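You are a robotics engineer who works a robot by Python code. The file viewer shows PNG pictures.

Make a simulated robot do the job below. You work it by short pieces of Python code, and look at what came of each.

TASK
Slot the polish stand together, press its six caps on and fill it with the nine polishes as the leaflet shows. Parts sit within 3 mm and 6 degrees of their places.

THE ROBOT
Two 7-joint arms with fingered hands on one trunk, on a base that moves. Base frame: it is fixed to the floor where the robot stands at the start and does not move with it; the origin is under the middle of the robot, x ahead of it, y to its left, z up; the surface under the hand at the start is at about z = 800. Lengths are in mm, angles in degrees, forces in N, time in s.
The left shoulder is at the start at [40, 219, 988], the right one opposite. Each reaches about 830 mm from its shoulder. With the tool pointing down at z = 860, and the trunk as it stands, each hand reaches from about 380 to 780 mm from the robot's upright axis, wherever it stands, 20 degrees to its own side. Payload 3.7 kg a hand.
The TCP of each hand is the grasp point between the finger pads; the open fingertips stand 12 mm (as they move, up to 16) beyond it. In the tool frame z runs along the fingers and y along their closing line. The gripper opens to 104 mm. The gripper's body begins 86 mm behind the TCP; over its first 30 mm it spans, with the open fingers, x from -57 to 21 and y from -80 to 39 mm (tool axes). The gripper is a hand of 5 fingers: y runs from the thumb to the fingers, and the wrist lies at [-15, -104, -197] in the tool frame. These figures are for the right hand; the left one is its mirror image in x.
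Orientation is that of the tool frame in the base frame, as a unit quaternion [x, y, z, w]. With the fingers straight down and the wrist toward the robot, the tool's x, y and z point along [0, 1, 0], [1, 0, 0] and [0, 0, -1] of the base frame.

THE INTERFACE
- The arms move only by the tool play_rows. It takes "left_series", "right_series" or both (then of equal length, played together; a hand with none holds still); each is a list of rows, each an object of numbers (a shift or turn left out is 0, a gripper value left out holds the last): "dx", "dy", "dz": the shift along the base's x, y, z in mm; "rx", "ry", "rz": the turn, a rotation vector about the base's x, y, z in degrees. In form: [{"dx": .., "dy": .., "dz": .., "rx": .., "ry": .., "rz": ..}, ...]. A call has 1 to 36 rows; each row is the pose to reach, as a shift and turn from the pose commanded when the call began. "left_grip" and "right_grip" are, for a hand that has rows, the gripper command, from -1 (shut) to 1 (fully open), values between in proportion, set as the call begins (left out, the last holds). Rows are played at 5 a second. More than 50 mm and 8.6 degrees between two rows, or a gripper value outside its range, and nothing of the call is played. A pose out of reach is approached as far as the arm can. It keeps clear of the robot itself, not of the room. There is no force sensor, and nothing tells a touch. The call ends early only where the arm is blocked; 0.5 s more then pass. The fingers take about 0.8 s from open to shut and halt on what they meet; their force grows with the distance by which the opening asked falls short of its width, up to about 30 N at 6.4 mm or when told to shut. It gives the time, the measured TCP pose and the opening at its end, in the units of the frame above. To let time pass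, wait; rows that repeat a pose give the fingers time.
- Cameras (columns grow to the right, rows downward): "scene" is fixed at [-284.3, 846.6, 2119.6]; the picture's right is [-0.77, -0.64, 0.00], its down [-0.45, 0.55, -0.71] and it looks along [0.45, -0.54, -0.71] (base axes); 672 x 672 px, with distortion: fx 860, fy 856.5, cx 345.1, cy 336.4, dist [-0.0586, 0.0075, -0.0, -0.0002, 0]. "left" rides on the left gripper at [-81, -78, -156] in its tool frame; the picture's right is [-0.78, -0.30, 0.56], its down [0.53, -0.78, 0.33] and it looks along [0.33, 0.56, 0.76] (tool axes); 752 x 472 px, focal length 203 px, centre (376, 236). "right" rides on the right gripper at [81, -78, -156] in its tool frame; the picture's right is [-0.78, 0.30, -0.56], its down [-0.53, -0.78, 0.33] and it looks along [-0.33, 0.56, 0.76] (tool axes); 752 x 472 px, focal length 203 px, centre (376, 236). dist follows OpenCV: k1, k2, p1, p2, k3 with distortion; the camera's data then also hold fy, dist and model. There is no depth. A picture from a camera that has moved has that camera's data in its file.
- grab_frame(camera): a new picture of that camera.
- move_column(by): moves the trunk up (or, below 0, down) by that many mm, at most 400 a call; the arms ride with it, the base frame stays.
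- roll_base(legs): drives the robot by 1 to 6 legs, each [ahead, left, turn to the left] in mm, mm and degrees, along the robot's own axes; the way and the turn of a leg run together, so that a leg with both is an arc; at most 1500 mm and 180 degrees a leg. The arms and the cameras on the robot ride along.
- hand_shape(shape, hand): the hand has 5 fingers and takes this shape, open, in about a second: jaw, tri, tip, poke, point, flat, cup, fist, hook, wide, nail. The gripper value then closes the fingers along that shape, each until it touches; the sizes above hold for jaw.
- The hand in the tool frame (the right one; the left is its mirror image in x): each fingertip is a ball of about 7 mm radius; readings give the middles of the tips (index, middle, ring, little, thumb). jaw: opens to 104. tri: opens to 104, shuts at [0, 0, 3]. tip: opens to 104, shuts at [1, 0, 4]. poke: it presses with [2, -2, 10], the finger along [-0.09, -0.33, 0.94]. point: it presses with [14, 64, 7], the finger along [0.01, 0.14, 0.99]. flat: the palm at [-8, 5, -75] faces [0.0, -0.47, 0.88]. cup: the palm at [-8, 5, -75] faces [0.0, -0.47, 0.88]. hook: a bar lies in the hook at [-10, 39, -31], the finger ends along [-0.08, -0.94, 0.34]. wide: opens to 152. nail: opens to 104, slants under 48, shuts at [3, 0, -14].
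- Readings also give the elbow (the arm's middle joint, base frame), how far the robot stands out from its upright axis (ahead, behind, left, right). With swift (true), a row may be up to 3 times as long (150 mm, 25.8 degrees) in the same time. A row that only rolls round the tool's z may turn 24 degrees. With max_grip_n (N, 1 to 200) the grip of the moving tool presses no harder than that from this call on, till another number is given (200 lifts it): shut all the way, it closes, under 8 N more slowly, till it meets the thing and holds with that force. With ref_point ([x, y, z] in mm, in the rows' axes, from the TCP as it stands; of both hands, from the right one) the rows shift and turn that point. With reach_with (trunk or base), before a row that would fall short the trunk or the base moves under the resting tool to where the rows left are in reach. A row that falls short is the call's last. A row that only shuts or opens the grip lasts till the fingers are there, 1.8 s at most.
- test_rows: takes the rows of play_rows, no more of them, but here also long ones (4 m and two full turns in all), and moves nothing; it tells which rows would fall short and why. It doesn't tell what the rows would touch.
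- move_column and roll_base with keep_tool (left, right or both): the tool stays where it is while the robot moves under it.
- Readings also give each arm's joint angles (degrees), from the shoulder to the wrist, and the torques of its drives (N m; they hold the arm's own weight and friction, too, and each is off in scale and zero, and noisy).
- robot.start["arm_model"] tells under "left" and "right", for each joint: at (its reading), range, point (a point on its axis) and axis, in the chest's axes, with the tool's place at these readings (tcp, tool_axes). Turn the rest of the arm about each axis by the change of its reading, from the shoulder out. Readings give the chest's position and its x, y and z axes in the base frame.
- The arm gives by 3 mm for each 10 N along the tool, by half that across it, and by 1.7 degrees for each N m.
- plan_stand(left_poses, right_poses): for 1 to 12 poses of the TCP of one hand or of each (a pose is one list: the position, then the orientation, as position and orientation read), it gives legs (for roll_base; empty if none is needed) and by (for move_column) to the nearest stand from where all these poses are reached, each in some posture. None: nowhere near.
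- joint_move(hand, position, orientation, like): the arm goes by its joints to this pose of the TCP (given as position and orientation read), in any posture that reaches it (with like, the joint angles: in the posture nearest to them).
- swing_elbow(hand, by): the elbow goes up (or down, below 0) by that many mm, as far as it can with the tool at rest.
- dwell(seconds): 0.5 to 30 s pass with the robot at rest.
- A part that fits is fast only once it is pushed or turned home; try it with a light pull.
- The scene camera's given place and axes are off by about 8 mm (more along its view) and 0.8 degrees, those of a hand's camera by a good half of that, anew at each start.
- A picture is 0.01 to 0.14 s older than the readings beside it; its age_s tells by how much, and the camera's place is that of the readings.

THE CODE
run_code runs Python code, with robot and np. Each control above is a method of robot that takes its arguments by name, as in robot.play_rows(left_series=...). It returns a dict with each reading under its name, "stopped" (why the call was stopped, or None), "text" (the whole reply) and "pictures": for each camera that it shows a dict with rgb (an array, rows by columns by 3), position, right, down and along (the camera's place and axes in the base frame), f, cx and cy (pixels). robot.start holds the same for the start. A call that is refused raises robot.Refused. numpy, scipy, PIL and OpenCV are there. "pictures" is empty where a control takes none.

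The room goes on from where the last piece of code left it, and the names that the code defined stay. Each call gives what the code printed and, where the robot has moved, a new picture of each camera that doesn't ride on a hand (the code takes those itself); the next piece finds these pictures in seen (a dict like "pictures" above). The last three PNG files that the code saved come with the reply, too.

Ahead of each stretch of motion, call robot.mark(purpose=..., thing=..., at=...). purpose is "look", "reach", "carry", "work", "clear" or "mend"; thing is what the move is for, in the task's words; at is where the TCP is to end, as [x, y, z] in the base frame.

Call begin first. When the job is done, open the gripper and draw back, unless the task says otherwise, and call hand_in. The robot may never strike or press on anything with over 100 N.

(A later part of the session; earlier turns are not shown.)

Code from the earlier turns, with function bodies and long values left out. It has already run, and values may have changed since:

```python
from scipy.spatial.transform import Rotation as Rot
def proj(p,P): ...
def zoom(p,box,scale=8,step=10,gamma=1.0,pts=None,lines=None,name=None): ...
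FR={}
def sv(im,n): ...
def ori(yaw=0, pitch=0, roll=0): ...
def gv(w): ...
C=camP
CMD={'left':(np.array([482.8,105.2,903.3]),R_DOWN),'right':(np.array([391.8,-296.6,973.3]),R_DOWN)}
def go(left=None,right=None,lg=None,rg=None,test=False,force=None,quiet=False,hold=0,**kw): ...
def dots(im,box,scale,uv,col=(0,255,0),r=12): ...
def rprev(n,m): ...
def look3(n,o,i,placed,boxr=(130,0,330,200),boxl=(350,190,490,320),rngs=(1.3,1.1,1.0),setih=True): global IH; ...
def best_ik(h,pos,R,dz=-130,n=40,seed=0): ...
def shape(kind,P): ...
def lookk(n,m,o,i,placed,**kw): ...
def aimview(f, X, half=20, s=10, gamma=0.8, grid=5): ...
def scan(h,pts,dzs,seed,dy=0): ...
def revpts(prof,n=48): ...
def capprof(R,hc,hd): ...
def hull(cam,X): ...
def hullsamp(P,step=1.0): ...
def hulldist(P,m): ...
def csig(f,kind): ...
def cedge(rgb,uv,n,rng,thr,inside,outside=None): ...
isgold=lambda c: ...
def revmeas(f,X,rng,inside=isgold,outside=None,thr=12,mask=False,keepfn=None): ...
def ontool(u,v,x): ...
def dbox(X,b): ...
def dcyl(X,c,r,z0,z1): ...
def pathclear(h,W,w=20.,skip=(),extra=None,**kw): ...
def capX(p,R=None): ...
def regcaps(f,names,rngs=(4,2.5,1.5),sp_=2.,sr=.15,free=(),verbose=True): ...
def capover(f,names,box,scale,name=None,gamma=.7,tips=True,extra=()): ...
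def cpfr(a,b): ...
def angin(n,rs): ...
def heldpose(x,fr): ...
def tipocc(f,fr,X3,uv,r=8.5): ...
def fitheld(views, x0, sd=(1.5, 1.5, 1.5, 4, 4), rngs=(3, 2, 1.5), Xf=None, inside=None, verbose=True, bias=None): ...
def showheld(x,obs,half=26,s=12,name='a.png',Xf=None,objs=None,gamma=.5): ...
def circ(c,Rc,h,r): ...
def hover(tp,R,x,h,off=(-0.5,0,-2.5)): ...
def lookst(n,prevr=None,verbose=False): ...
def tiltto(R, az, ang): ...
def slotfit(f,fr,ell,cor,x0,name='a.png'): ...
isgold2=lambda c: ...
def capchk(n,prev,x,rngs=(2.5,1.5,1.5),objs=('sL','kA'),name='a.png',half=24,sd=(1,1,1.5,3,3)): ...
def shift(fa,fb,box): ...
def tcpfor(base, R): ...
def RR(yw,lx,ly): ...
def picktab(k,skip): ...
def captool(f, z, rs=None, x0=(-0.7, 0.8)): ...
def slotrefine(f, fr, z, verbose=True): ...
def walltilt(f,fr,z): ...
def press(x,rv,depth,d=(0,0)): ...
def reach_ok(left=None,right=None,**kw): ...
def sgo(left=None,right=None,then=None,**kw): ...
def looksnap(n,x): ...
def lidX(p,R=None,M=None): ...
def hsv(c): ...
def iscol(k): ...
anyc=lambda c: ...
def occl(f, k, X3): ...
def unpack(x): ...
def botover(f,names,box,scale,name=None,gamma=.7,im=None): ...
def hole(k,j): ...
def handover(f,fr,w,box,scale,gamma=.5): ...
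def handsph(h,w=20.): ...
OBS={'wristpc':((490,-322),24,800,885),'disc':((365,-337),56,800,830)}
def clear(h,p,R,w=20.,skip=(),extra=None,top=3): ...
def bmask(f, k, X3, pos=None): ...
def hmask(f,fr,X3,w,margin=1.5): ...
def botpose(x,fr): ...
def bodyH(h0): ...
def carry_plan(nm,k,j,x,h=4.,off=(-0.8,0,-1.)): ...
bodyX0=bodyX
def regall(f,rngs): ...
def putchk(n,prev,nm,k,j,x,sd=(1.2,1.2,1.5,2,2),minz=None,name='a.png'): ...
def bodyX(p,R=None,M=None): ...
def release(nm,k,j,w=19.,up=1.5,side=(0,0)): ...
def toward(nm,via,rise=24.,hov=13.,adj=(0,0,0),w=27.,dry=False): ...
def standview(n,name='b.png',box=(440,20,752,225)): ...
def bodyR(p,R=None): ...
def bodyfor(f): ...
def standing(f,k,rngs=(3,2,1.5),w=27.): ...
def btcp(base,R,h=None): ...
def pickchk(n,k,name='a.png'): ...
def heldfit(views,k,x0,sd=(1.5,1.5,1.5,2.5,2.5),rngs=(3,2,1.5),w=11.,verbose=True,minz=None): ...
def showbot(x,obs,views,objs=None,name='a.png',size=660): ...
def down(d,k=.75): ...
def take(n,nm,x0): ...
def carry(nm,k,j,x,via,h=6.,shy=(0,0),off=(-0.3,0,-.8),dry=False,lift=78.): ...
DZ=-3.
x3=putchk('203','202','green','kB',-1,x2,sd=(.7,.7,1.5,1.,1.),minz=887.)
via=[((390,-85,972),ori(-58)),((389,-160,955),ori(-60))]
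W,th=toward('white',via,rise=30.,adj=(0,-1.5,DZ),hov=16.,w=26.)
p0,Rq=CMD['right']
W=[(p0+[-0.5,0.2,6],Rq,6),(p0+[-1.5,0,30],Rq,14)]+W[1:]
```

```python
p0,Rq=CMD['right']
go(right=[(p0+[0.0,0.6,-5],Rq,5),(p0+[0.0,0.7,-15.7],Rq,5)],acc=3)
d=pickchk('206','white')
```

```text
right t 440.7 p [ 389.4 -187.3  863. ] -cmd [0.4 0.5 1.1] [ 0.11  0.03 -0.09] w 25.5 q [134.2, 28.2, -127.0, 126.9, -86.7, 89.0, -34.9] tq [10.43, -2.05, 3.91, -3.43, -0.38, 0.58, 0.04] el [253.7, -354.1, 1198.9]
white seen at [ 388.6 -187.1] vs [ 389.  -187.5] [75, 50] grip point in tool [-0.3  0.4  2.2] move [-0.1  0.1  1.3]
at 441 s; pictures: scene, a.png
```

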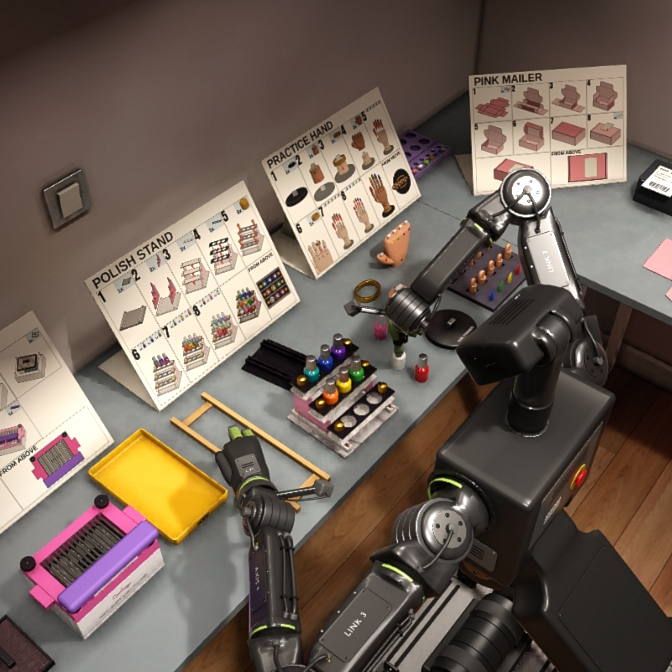

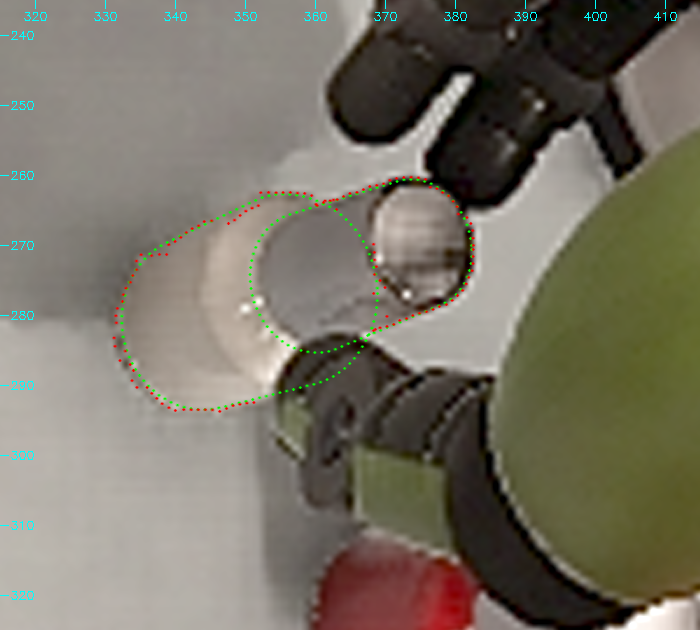

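```python
xb=take('207','white',[-0.2,0.4,1.5,0,0])
via=[((358,-140,955),ori(-61)),((343,-80,957),ori(-62)),((343,-15,957),ori(-64))]
print(carry('white','kA',1,xb,via,h=6,shy=(0,-1.5),dry=True))
```

```text
right t 442.4 p [ 389.4 -187.2  863.2] -cmd [0.4 0.6 1.3] [ 0.14 -0.08 -0.09] w 10.6 q [134.3, 28.2, -127.0, 126.9, -86.7, 89.0, -34.9] tq [10.59, -2.1, 4.05, -3.29, -0.39, 0.64, 0.07] el [253.7, -354.1, 1198.9]
  tips [[9.1, 10.1, 3.4], [-9.2, 12.1, 3.8], [-24.7, -6.6, -61.5], [-36.5, -8.1, -66.9], [0.1, -14.4, 2.9]]
[('r207', 'lidX', 32)] res 0.22 x [-0.64  0.07  1.58 -1.28  0.89]
30red 30red 30red 35red 35red 40red 16kB 19kB 20kB 17kB 12s1 4s1 2kA
16 rows every row is in reach
True
at 442 s; pictures: scene, c.png
```

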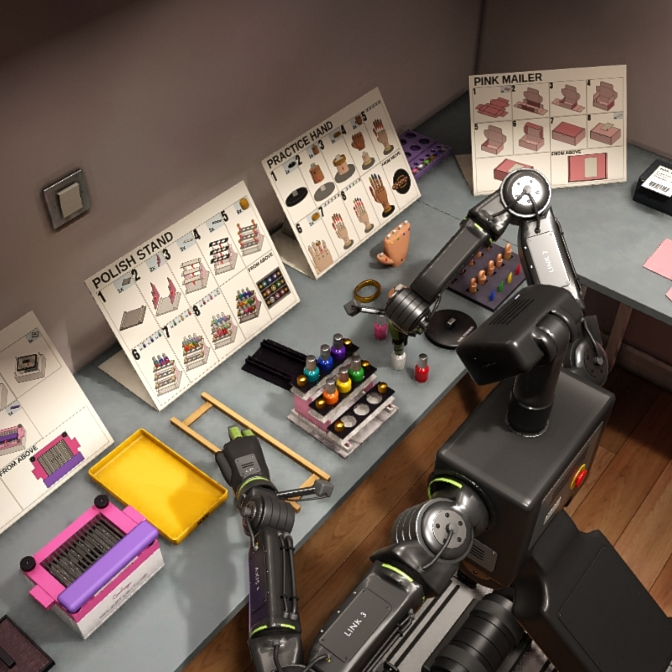

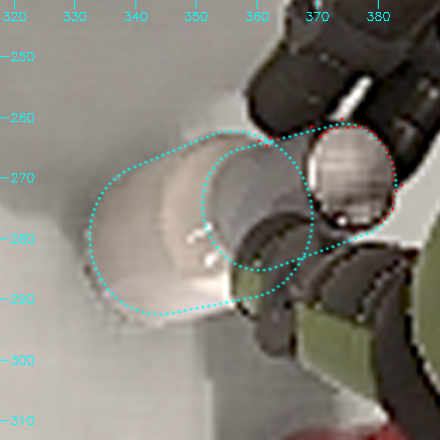

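```python
xb=np.array([-0.3,0.3,1.0,0,0])
carry('white','kA',1,xb,via,h=6,shy=(0,-1.7))
x2=putchk('208',None,'white','kA',1,xb,sd=(1.2,1.2,1.5,2,2),minz=857.)
```

```text
30red 30red 30red 35red 35red 40red 16kB 19kB 20kB 16kB 13s1 5s1 2kA
16 rows every row is in reach
right t 445.5 p [351.   28.8 924.9] -cmd [0.2 1.4 1.6] [-0.03  0.11  0.13] w 9.9 q [129.6, -5.7, -103.3, 97.7, -65.7, 105.1, -23.7] tq [10.61, 3.73, 3.92, -4.08, -0.3, 0.64, 0.08] el [284.0, -167.1, 1204.3]
fr r [-0.63, -1.43, -0.28, 0.14, -0.31, -0.04] l [0.69, -0.51, -0.48, -0.04, 0.02, 0.0] off [-0.64  1.08  0.41]
[('r208', 'bodyR', 67), ('r208', 'lidX', 30), ('l208', 'bodyX', 94), ('l208', 'lidX', 22)] res 0.59 x [-0.29  1.47  3.43  1.32 -0.32]
base - hole [-0.15 -0.4   7.21] axis [-0.003 -0.004  1.   ]
base - hole [-0.52 -0.34  4.8 ] axis [ 0.012 -0.022  1.   ]
at 446 s; pictures: scene, a.png
```

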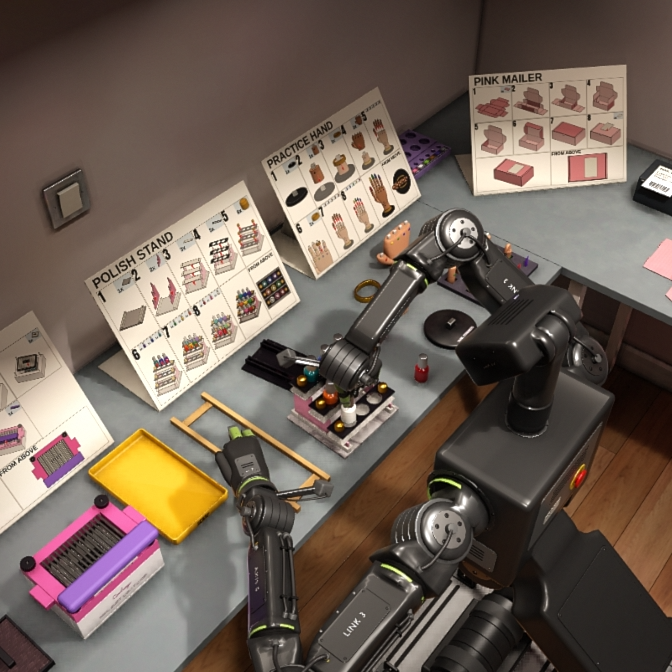

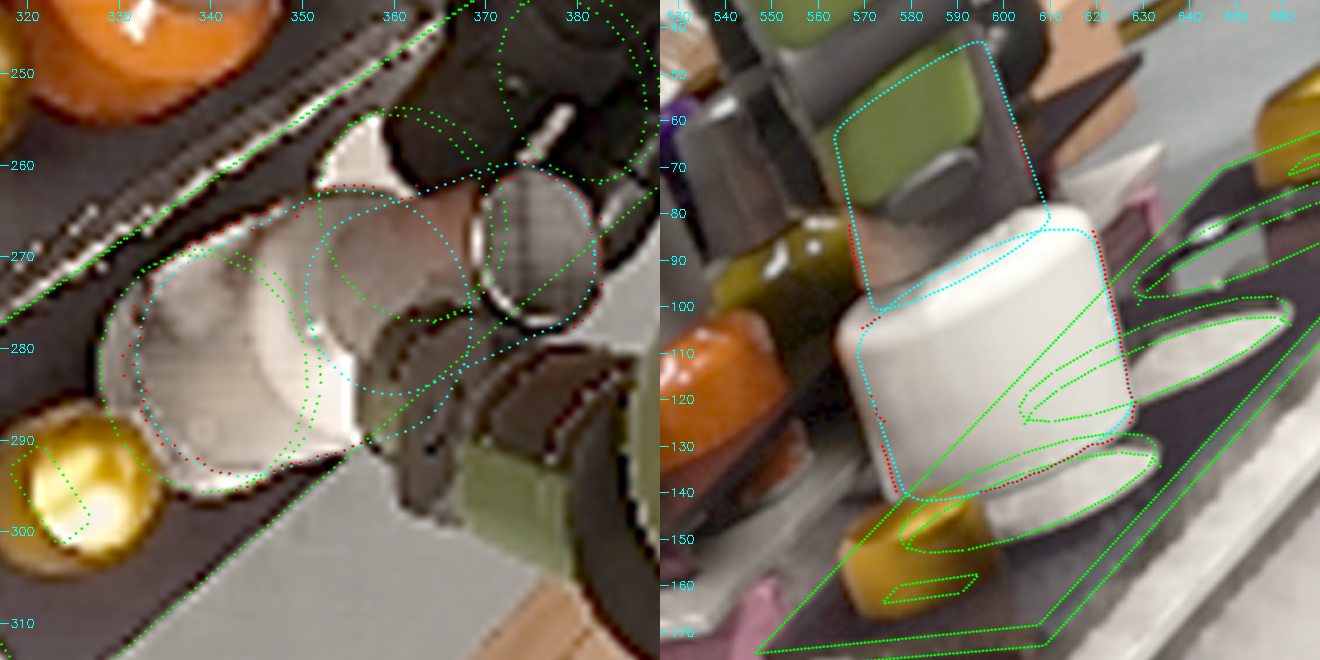

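```python
def ovb(n,x,k,j,dl=(0,0,0),name='a.png'):
    b,Rb=botpose(x,'r'+n); b=b+np.array(dl,float); ims=[]
    th_=np.linspace(0,2*np.pi,90); H=hole(k,j); ring=np.c_[H[0]+15.2*np.cos(th_),H[1]+15.2*np.sin(th_),np.full_like(th_,H[2])]
    for f,half,sc in (('r'+n,33,10),('l'+n,66,5)):
        c=proj(C(f),(b+[0,0,22])[None])[0]; box=(int(c[0]-half),int(c[1]-half),int(c[0]-half)+2*half,int(c[1]-half)+2*half)
        im=zoom(FR[f],box,sc,gamma=.8)
        for fn in (bodyX0,lidX): dots(im,box,sc,hullsamp(hull(C(f),fn(b,Rb))[0])[0],(0,255,255))
        dots(im,box,sc,proj(C(f),ring),(0,255,0)); ims.append(im)
    print('base-hole',(b-H).round(2)); sv(np.hstack(ims),name)
ovb('208',xb,'kA',1)
```

```text
base-hole [-0.15 -0.4   7.21]
at 446 s; pictures: a.png
```

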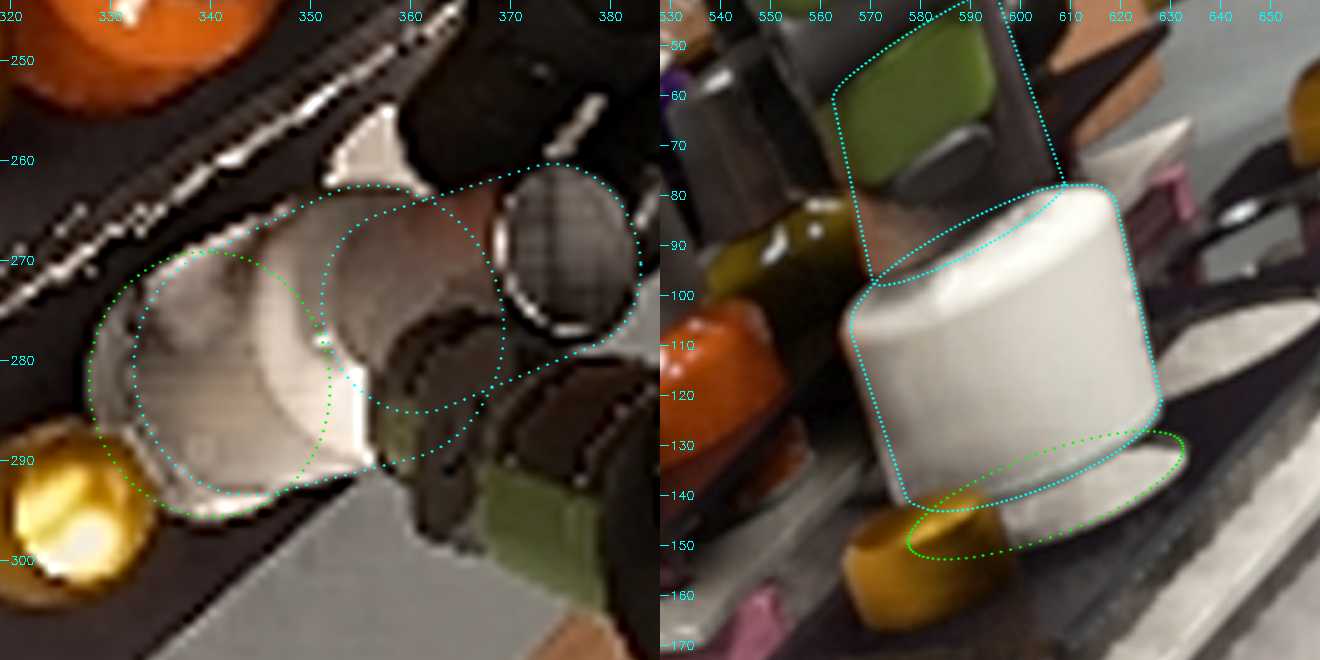

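```python
p0,Rq=CMD['right']
go(right=[(p0+[0.1,0.3,-4.5],Rq,2.5),(p0+[0.1,0.3,-11.],Rq,2.5)],acc=3)
lookst('209','208'); ovb('209',xb,'kA',1)
```

```text
right t 446.9 p [349.2  27.4 912.8] -cmd [-1.7 -0.3  0.5] [-0.03  0.11  0.13] w 9.9 q [122.4, -4.8, -98.9, 98.8, -70.9, 110.1, -19.8] tq [11.03, 2.77, 4.59, -3.32, -0.15, 0.69, 0.12] el [308.4, -174.7, 1173.9]
fr r [0.57, -1.36, -0.11, 0.17, -0.33, -0.13] l [0.54, -0.57, -0.81, -0.07, -0.07, -0.0] off [-1.86  0.63  0.23]
base-hole [-1.19 -0.54 -3.98]
at 447 s; pictures: scene, a.png
```

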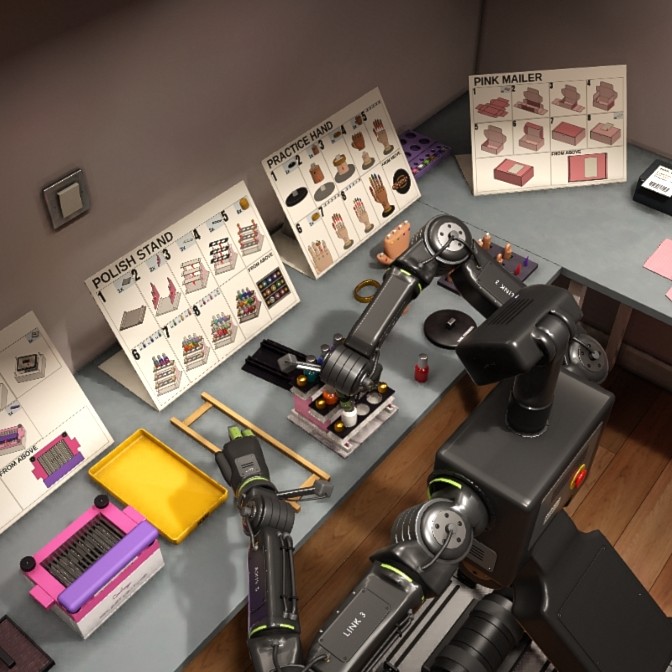

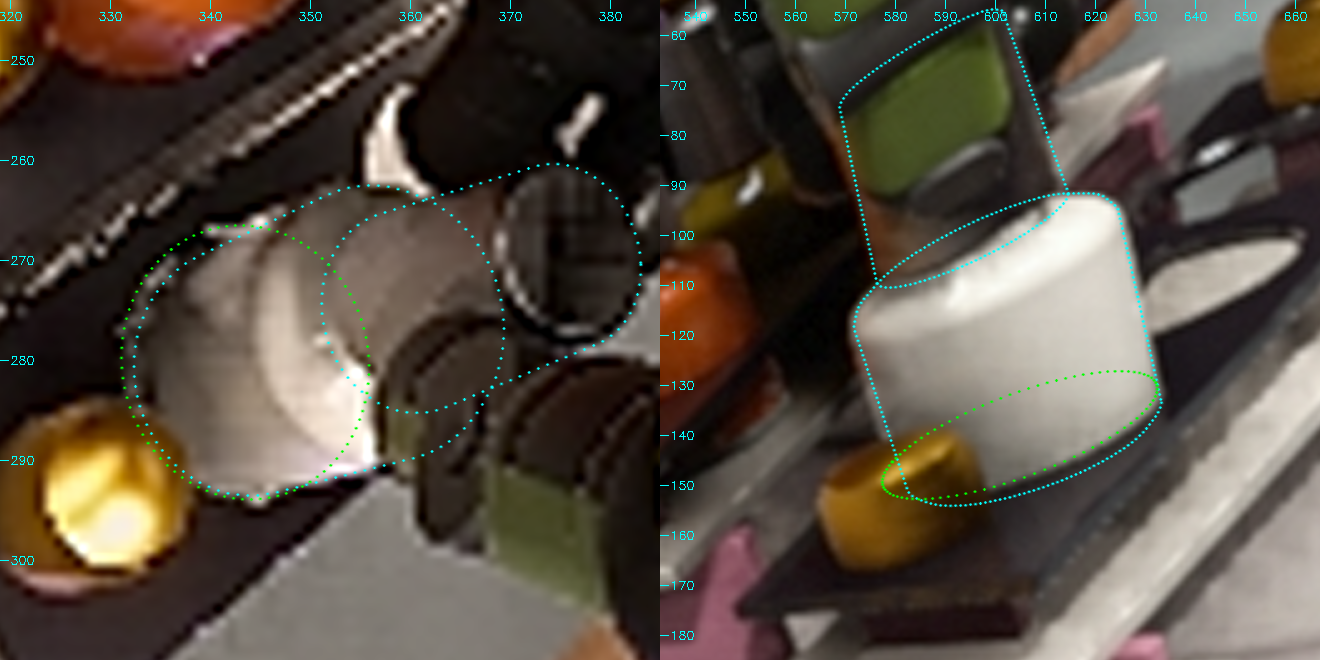

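```python
p0,Rq=CMD['right']
go(right=[(p0+[0.3,0.1,-8],Rq,4),(p0+[0.3,0.2,-15.6],Rq,4)],acc=3)
lookst('210','209'); ovb('210',xb,'kA',1)
for w in (12,16,19,23): print(w,clear('right',*CMD['right'],w,top=3))
```

```text
right t 448.3 p [350.4  29.2 899.2] -cmd [-0.8  1.3  2.5] [0.   0.   0.13] w 9.5 q [121.0, -5.3, -100.1, 99.3, -72.2, 108.9, -18.9] tq [9.8, 2.04, 4.09, -2.9, 0.11, 0.43, 0.09] el [311.6, -169.4, 1165.4]
fr r [0.02, -0.41, 0.64, 0.18, -0.23, -0.15] l [0.41, -0.42, -1.37, -0.12, -0.17, -0.06] off [-0.3   1.34  1.73]
base-hole [  0.67   0.27 -18.07]
12 [(6.1, 'kB', [8, 13, 4]), (8.2, 'yellow', [10, 31, -38]), (8.3, 'orange', [9, 22, -9])]
16 [(5.3, 'kB', [8, 15, 4]), (7.1, 'yellow', [10, 32, -33]), (8.5, 'orange', [9, 24, -9])]
19 [(4.8, 'kB', [8, 17, 4]), (6.1, 'yellow', [10, 34, -33]), (8.6, 'orange', [9, 26, -9])]
23 [(4.0, 'kB', [8, 19, 4]), (4.8, 'yellow', [10, 35, -33]), (8.8, 'orange', [9, 23, -3])]
at 448 s; pictures: scene, a.png
```

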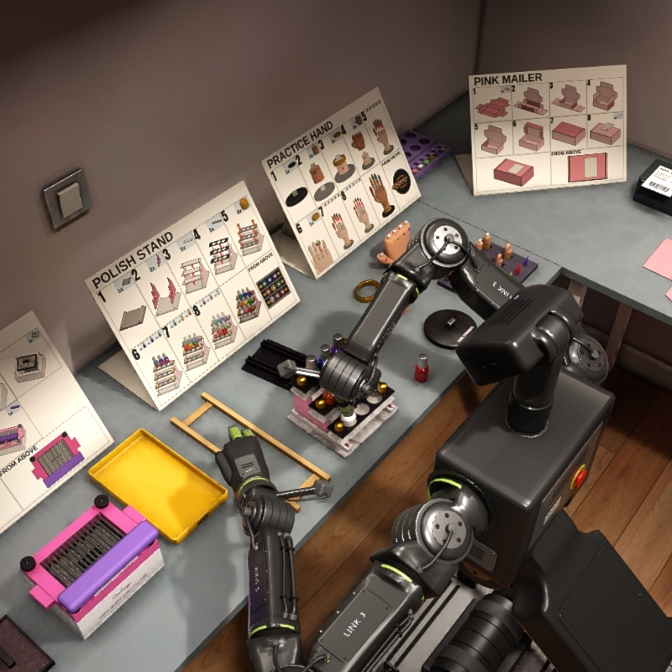

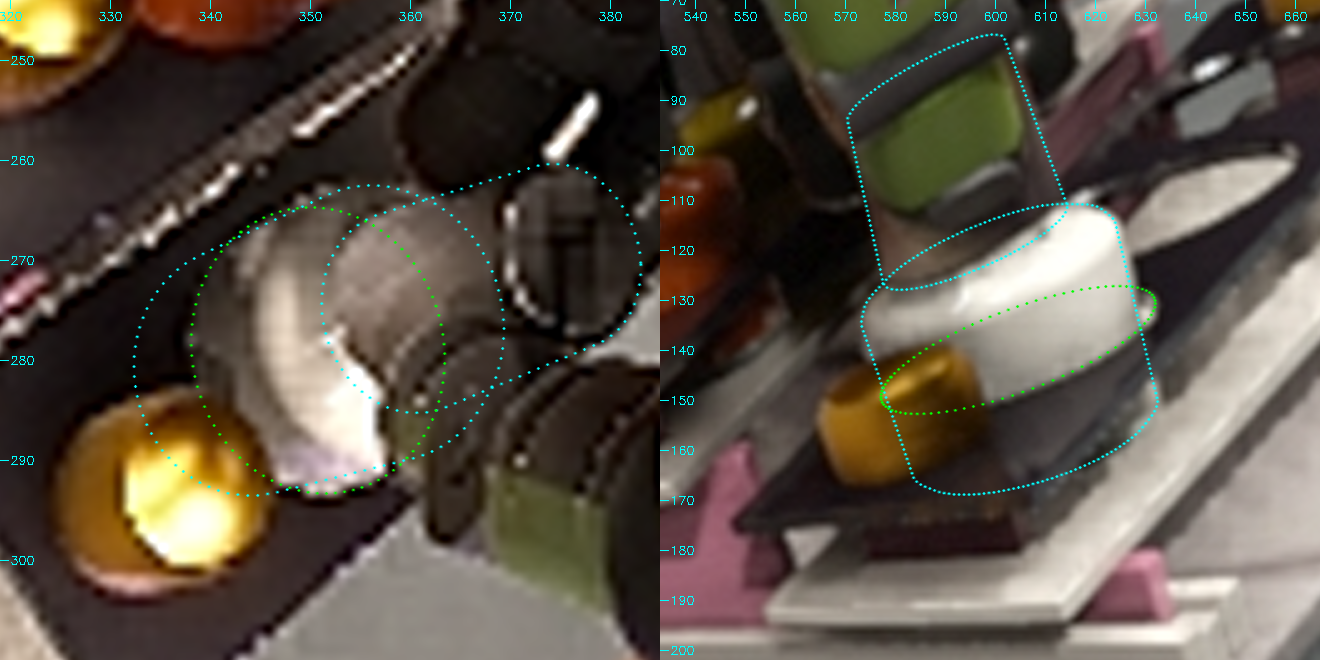

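```python
release('white','kA',1,w=19,up=1.5,side=(-0.3,0))
via=[((346,-15,958),ori(-62)),((372,-110,968),ori(-57)),((445,-205,950),ori(-52))]
W,th=toward('pink',via,rise=30.,adj=(0,-1.0,DZ),hov=16.,w=26.)
p0,Rq=CMD['right']
W=[(p0+[-0.5,0.2,6],Rq,6),(p0+[-1.5,0,30],Rq,14)]+W[1:]
pathclear('right',W,w=24)
print(reach_ok(right=W+th))
```

```text
right t 449.2 p [351.1  28.  898. ] -cmd [ 0.2  0.1 -0.2] [-0.03  0.11  0.13] w 17.9 q [121.0, -5.2, -100.2, 99.5, -72.1, 108.9, -18.9] tq [11.34, 3.47, 4.62, -3.11, -0.13, 0.71, 0.07] el [312.0, -168.5, 1168.9]
3whi 10yel 11yel 15yel 24gre 29gre 44gre 56kC 69kC 71pin 54pin 38pin 19pin 9pin 4pin 3pin 2pin
3whi 6whi 12yel 14yel 24yel 24gre 40gre 56gre 62kC 77pin 59pin 43pin 24pin 12pin 6pin
17 rows every row is in reach
True
at 449 s; pictures: scene
```

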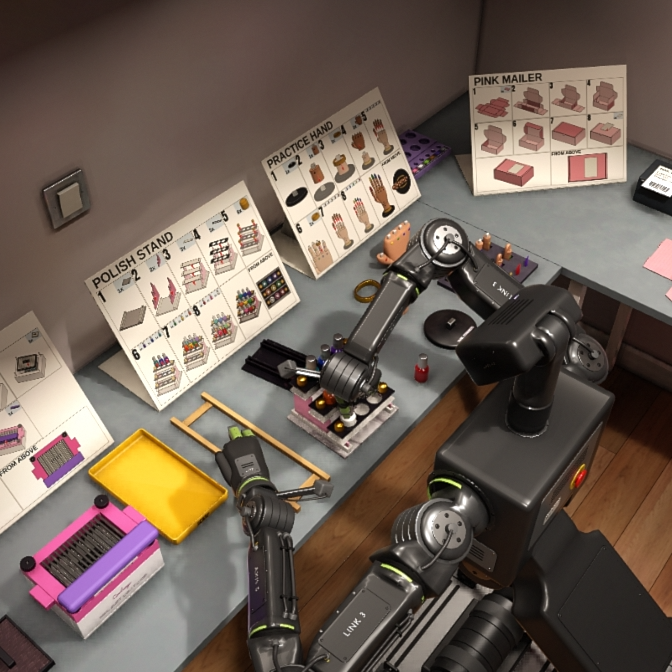

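```python
sgo(right=W,then=th,rg=gv(24.5))
d=pickchk('211','pink'); standview('211')
print(OBS); print(clear('right',CMD['right'][0]+[0,0,-16],CMD['right'][1],25,top=4))
```

```text
17 rows every row is in reach
right t 452.7 p [ 470.3 -238.1  877.4] -cmd [ 0.1 -2.8 -0.2] [0.11 0.04 0.13] w 24.1 q [126.8, 40.6, -122.3, 115.2, -100.7, 90.0, -61.7] tq [12.69, -2.83, 5.92, -2.3, -0.54, 0.46, 0.09] el [249.8, -411.8, 1151.7]
pink seen at [ 469.4 -234.2] vs [ 470.3 -234.9] [64, 38] grip point in tool [ 1.6 -1.4 15.4] move [  0.2   2.7 -11.8]
{'wristpc': ((490, -322), 24, 800, 885), 'disc': ((365, -337), 56, 800, 830)}
[(2.7, 'pink', [0, -20, 3]), (16.3, 'wristpc', [-7, 44, -29]), (73.9, 'purple', [81, -78, -162]), (79.1, 'disc', [-8, 20, 4])]
at 453 s; pictures: scene, a.png, b.png
```

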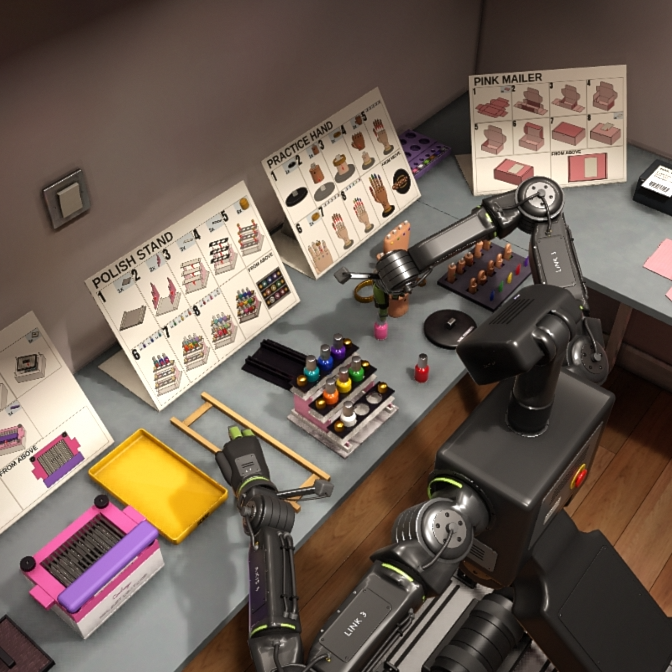

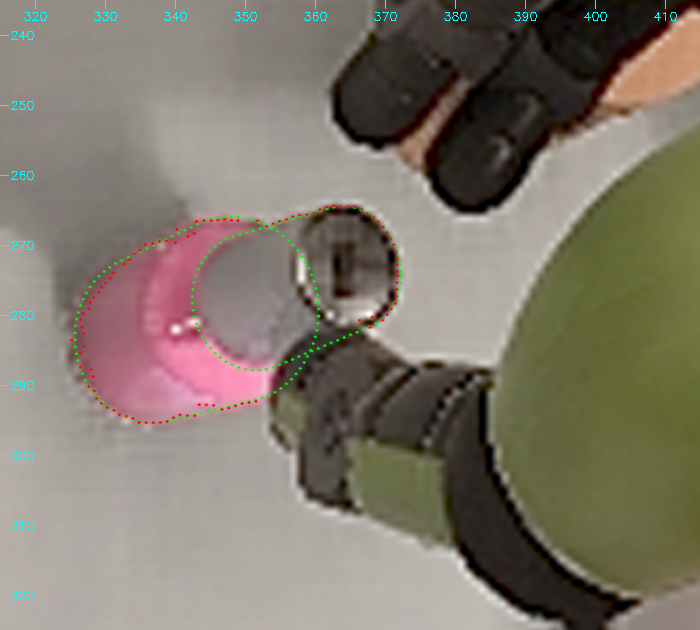

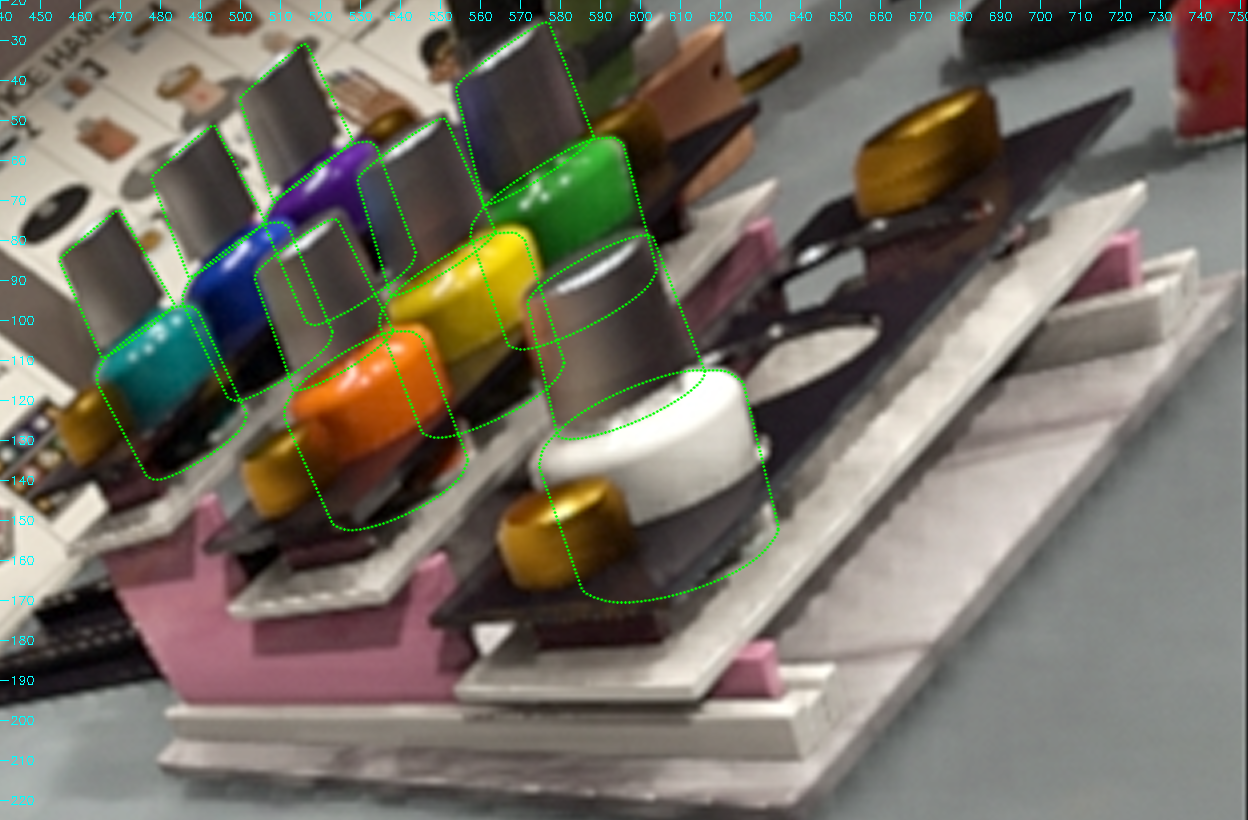

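```python
p0,Rq=CMD['right']
go(right=[(p0+[0.0,1.1,-3],Rq,3),(p0+[0.0,1.1,-15.2],Rq,5)],acc=3)
d=pickchk('212','pink')
```

```text
right t 454.2 p [ 470.6 -235.1  862.1] -cmd [ 0.4 -0.9 -0.3] [0.11 0.04 0.13] w 24.1 q [125.1, 40.3, -122.9, 115.8, -102.3, 89.2, -59.9] tq [11.76, -2.73, 5.07, -2.51, -0.75, 0.3, 0.13] el [253.9, -409.6, 1144.9]
pink seen at [ 468.7 -235.3] vs [ 470.3 -234.9] [61, 48] grip point in tool [0.1 0.7 3. ] move [0.4 0.1 0.5]
at 454 s; pictures: scene, a.png
```

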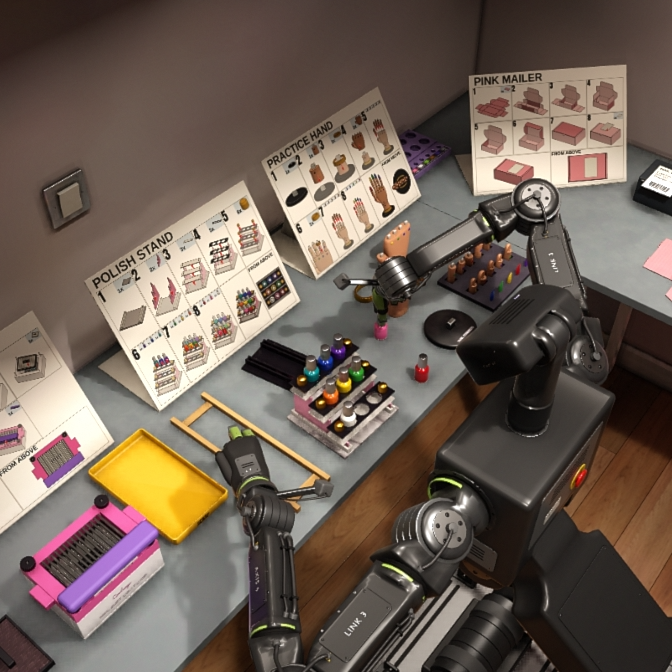

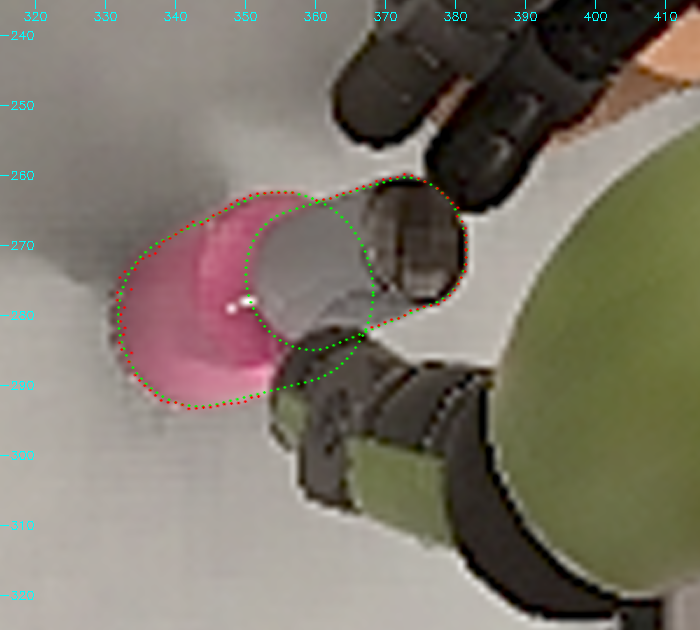

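```python
xb=take('213','pink',[0.4,0.4,1.5,0,0])
via=[((420,-200,955),ori(-52)),((350,-125,957),ori(-55)),((341,-55,957),ori(-57))]
print(carry('pink','kA',0,xb,via,h=6,shy=(0,-0.8),dry=True))
```

```text
right t 456.1 p [ 470.5 -235.3  862. ] -cmd [ 0.3 -1.1 -0.4] [0.11 0.04 0.13] w 10.7 q [125.1, 40.3, -122.9, 115.8, -102.3, 89.2, -59.9] tq [12.16, -3.38, 5.62, -2.97, -0.61, 0.34, 0.06] el [252.0, -413.8, 1144.3]
  tips [[9.3, 12.3, 4.0], [-8.5, 11.0, 3.4], [-24.6, -7.6, -63.5], [-35.9, -7.0, -69.9], [1.1, -13.9, 2.8]]
[('r213', 'bodyR', 62), ('r213', 'lidX', 31)] res 0.29 x [1.2  1.34 1.37 0.8  0.13]
23wri 25wri 31wri 41wri 57wri 82wri 62red 45red 28kB 16kB 19kB 17kB 14kB 10kA 2kA
17 rows every row is in reach
True
at 456 s; pictures: scene, c.png
```

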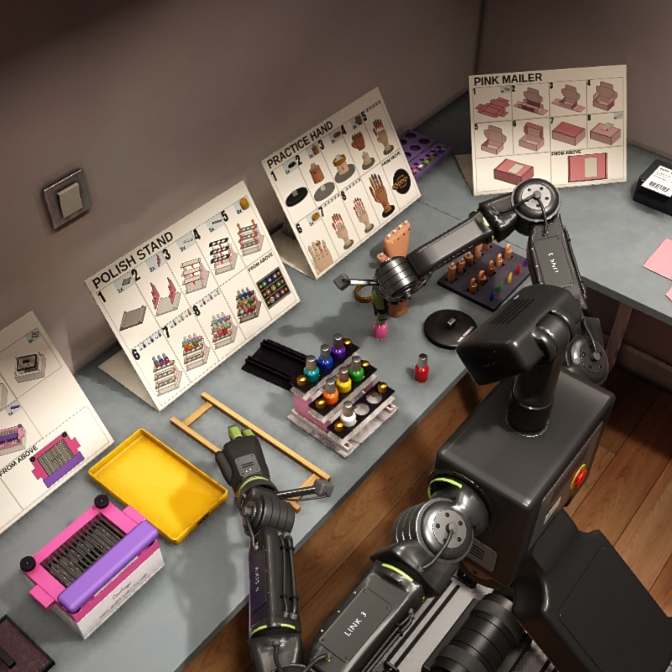

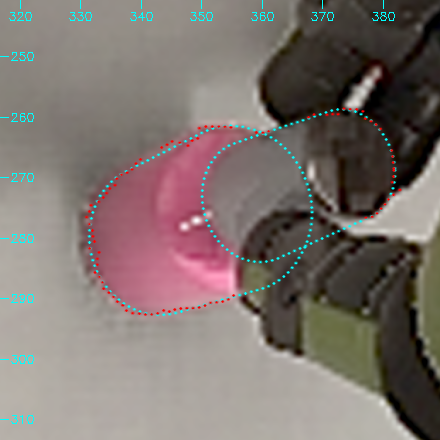

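```python
xb=np.array([1.1,1.1,1.1,0.6,0.])
carry('pink','kA',0,xb,via,h=6,shy=(0,-0.8))
x2=putchk('214','208','pink','kA',0,xb,sd=(1.2,1.2,1.5,2,2),minz=857.)
ovb('214',xb,'kA',0,name='b.png')
```

```text
23wri 25wri 31wri 41wri 57wri 82wri 62red 45red 28kB 16kB 19kB 17kB 14kB 10kA 2kA
17 rows every row is in reach
right t 459.6 p [348.6  -8.7 923.4] -cmd [0.8 1.5 0. ] [0.   0.   0.24] w 10.4 q [137.0, 0.2, -108.7, 108.1, -65.6, 95.9, -30.3] tq [10.9, 2.66, 4.3, -4.29, -0.28, 0.66, 0.1] el [264.2, -200.2, 1234.3]
fr r [-0.45, 0.13, -0.16, 0.12, -0.25, -0.15] l [0.45, -0.59, -1.17, -0.1, -0.11, -0.03] off [ 1.31  1.8  -0.02]
[('r214', 'bodyR', 27), ('r214', 'lidX', 37), ('l214', 'bodyX', 66), ('l214', 'lidX', 16)] res 0.29 x [1.44 1.22 1.27 3.98 0.98]
base - hole [1.98 1.11 6.79] axis [-0.    -0.011  1.   ]
base - hole [1.27 4.72 6.77] axis [ 0.017 -0.069  0.997]
base-hole [1.98 1.11 6.79]
at 460 s; pictures: scene, a.png, b.png
```

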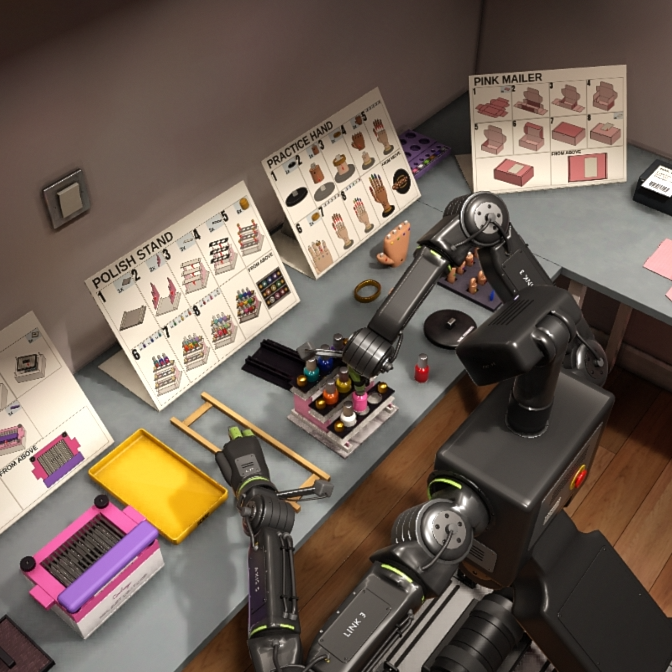

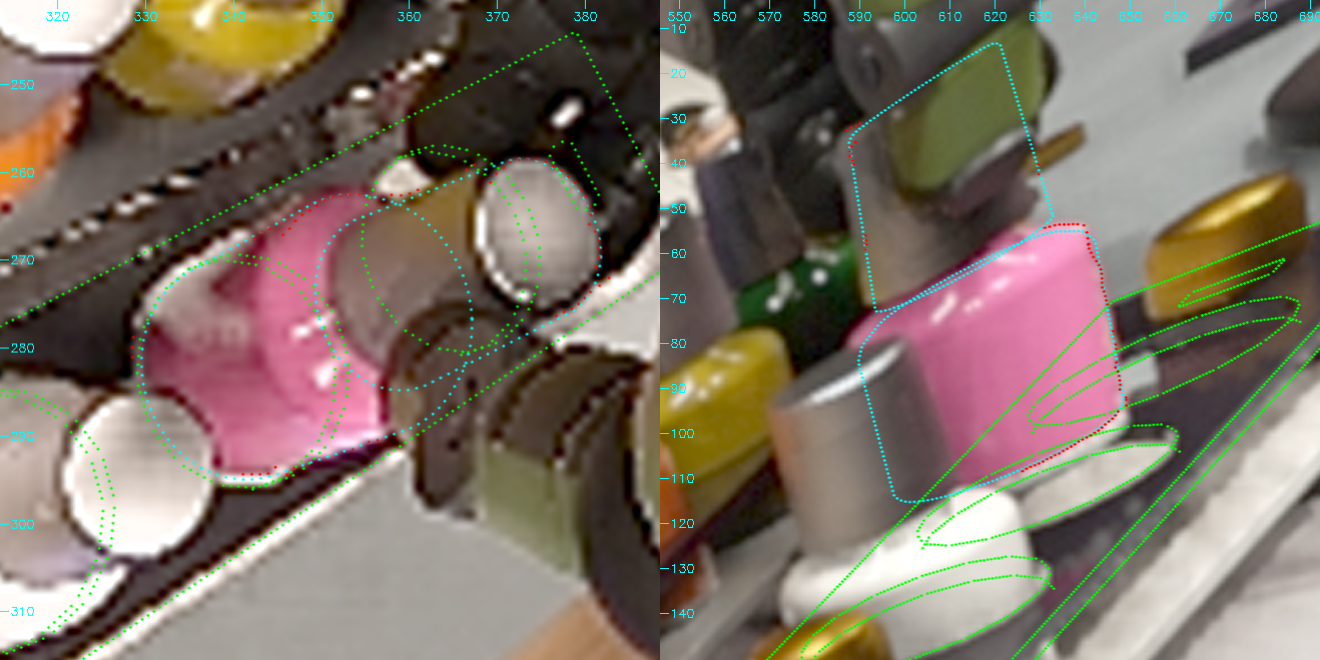

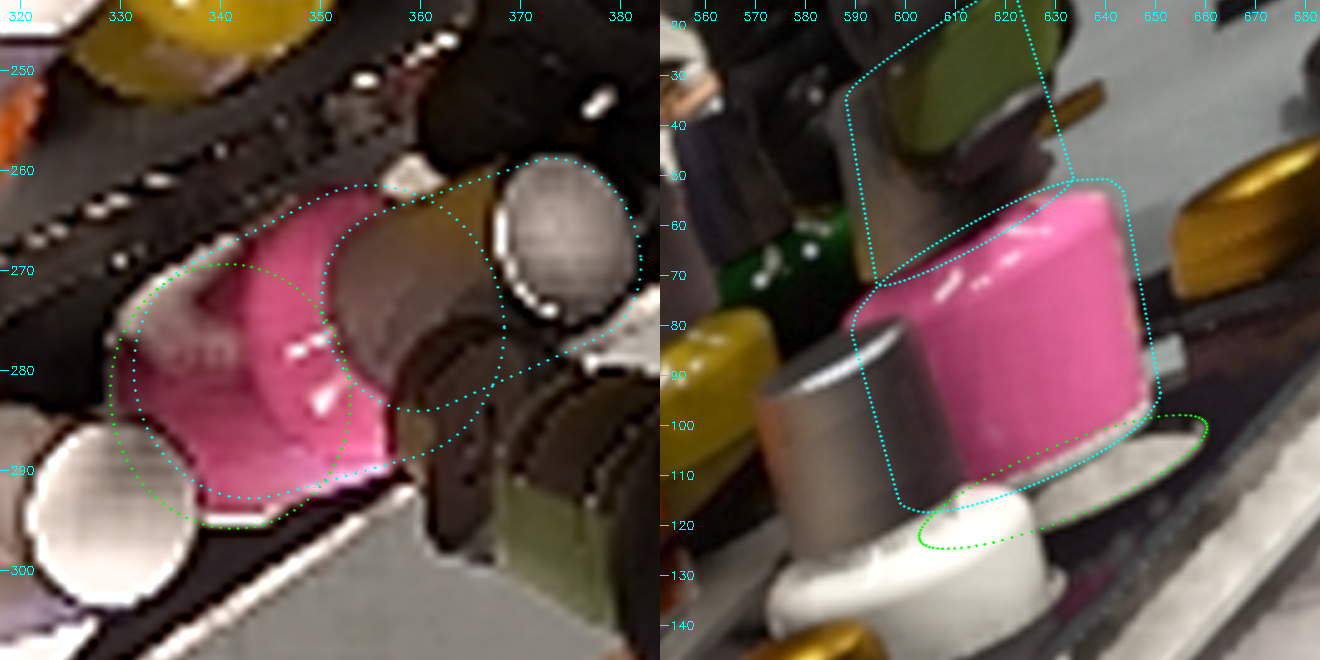

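```python
x3=putchk('215','214','pink','kA',0,x2,sd=(1.2,1.2,1.,2,2),minz=857.)
ovb('215',x3,'kA',0,name='b.png')
```

```text
fr r [-0.46, 0.12, -0.16, 0.12, -0.25, -0.14] l [0.45, -0.57, -1.18, -0.1, -0.11, -0.03] off [ 1.31  1.8  -0.02]
[('r215', 'bodyR', 26), ('r215', 'lidX', 41), ('l215', 'bodyX', 70), ('l215', 'lidX', 38)] res 0.6 x [ 2.8   0.55  0.63  3.75 -0.65]
base - hole [1.27 4.71 6.77] axis [ 0.017 -0.069  0.997]
base - hole [0.74 4.88 7.38] axis [ 0.039 -0.05   0.998]
base-hole [0.74 4.88 7.38]
at 460 s; pictures: a.png, b.png
```

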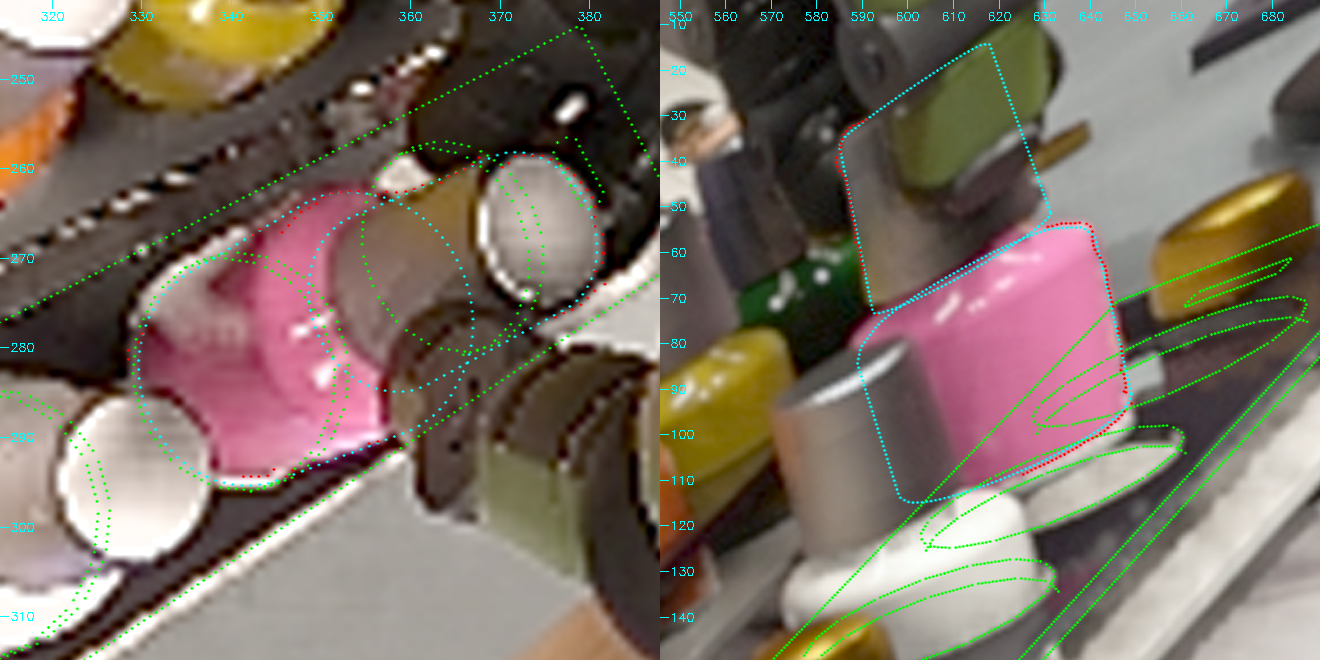

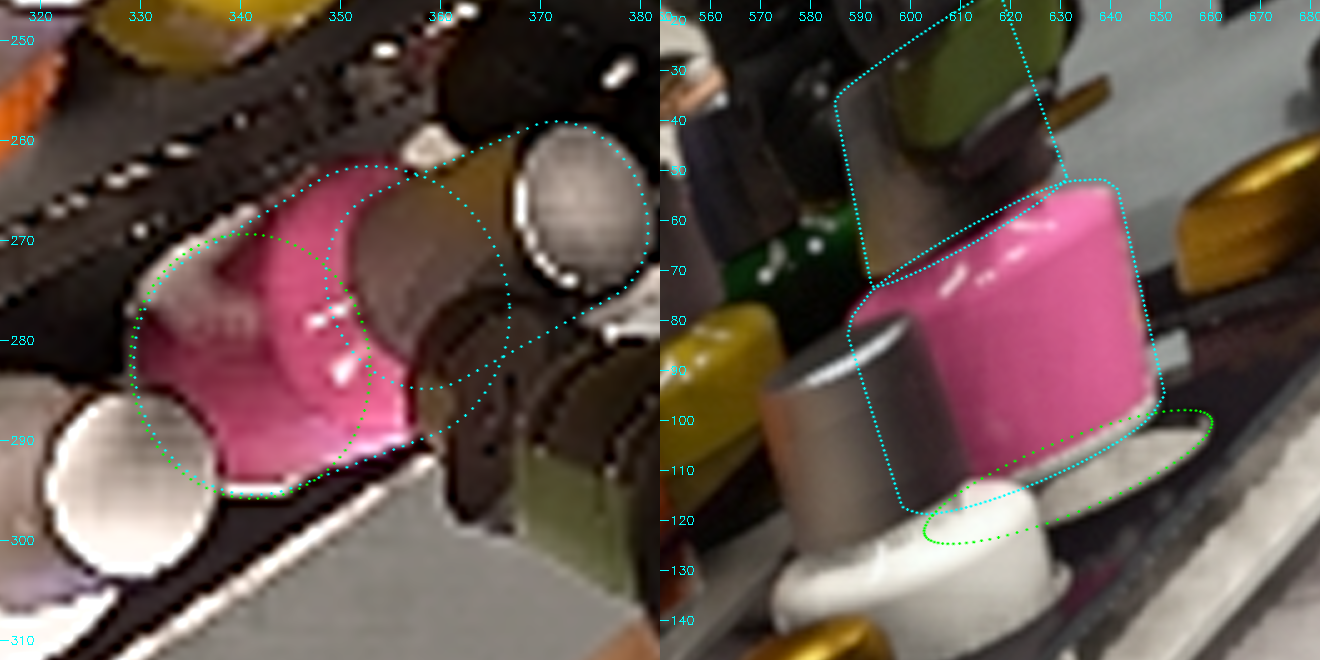

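```python
p0,Rq=CMD['right']
R2=Rot.from_rotvec(np.radians([-2.0,0,0]))*Rq
go(right=[(p0+[-0.6,-1.3,-2.5],R2,1.5),(p0+[-0.6,-1.3,-4.0],R2,1.5)],acc=3)
xm=(x2+x3)/2
x4=putchk('216','215','pink','kA',0,xm,sd=(1,1,1.,1.5,1.5),minz=857.)
```

```text
right t 461.7 p [346.4 -10.5 920.2] -cmd [-0.8  1.   0.8] [ 0.   -0.11  0.25] w 10.9 q [136.9, -1.0, -109.1, 108.3, -65.5, 96.8, -30.0] tq [10.64, 4.07, 3.52, -4.2, -0.29, 0.68, 0.12] el [262.3, -199.4, 1236.7]
fr r [0.17, 0.59, -0.31, 0.02, -0.24, -0.1] l [0.35, -0.51, -1.45, -0.13, -0.17, -0.03] off [-1.24  0.78  0.03]
[('r216', 'bodyR', 33), ('r216', 'lidX', 36), ('l216', 'bodyX', 72), ('l216', 'lidX', 38)] res 0.5 x [ 2.58 -0.05  0.54  2.64 -0.74]
base - hole [-2.03  0.38  3.02] axis [ 0.026 -0.025  0.999]
base - hole [-2.25 -0.17  3.38] axis [0.028 0.001 1.   ]
at 462 s; pictures: scene, a.png
```

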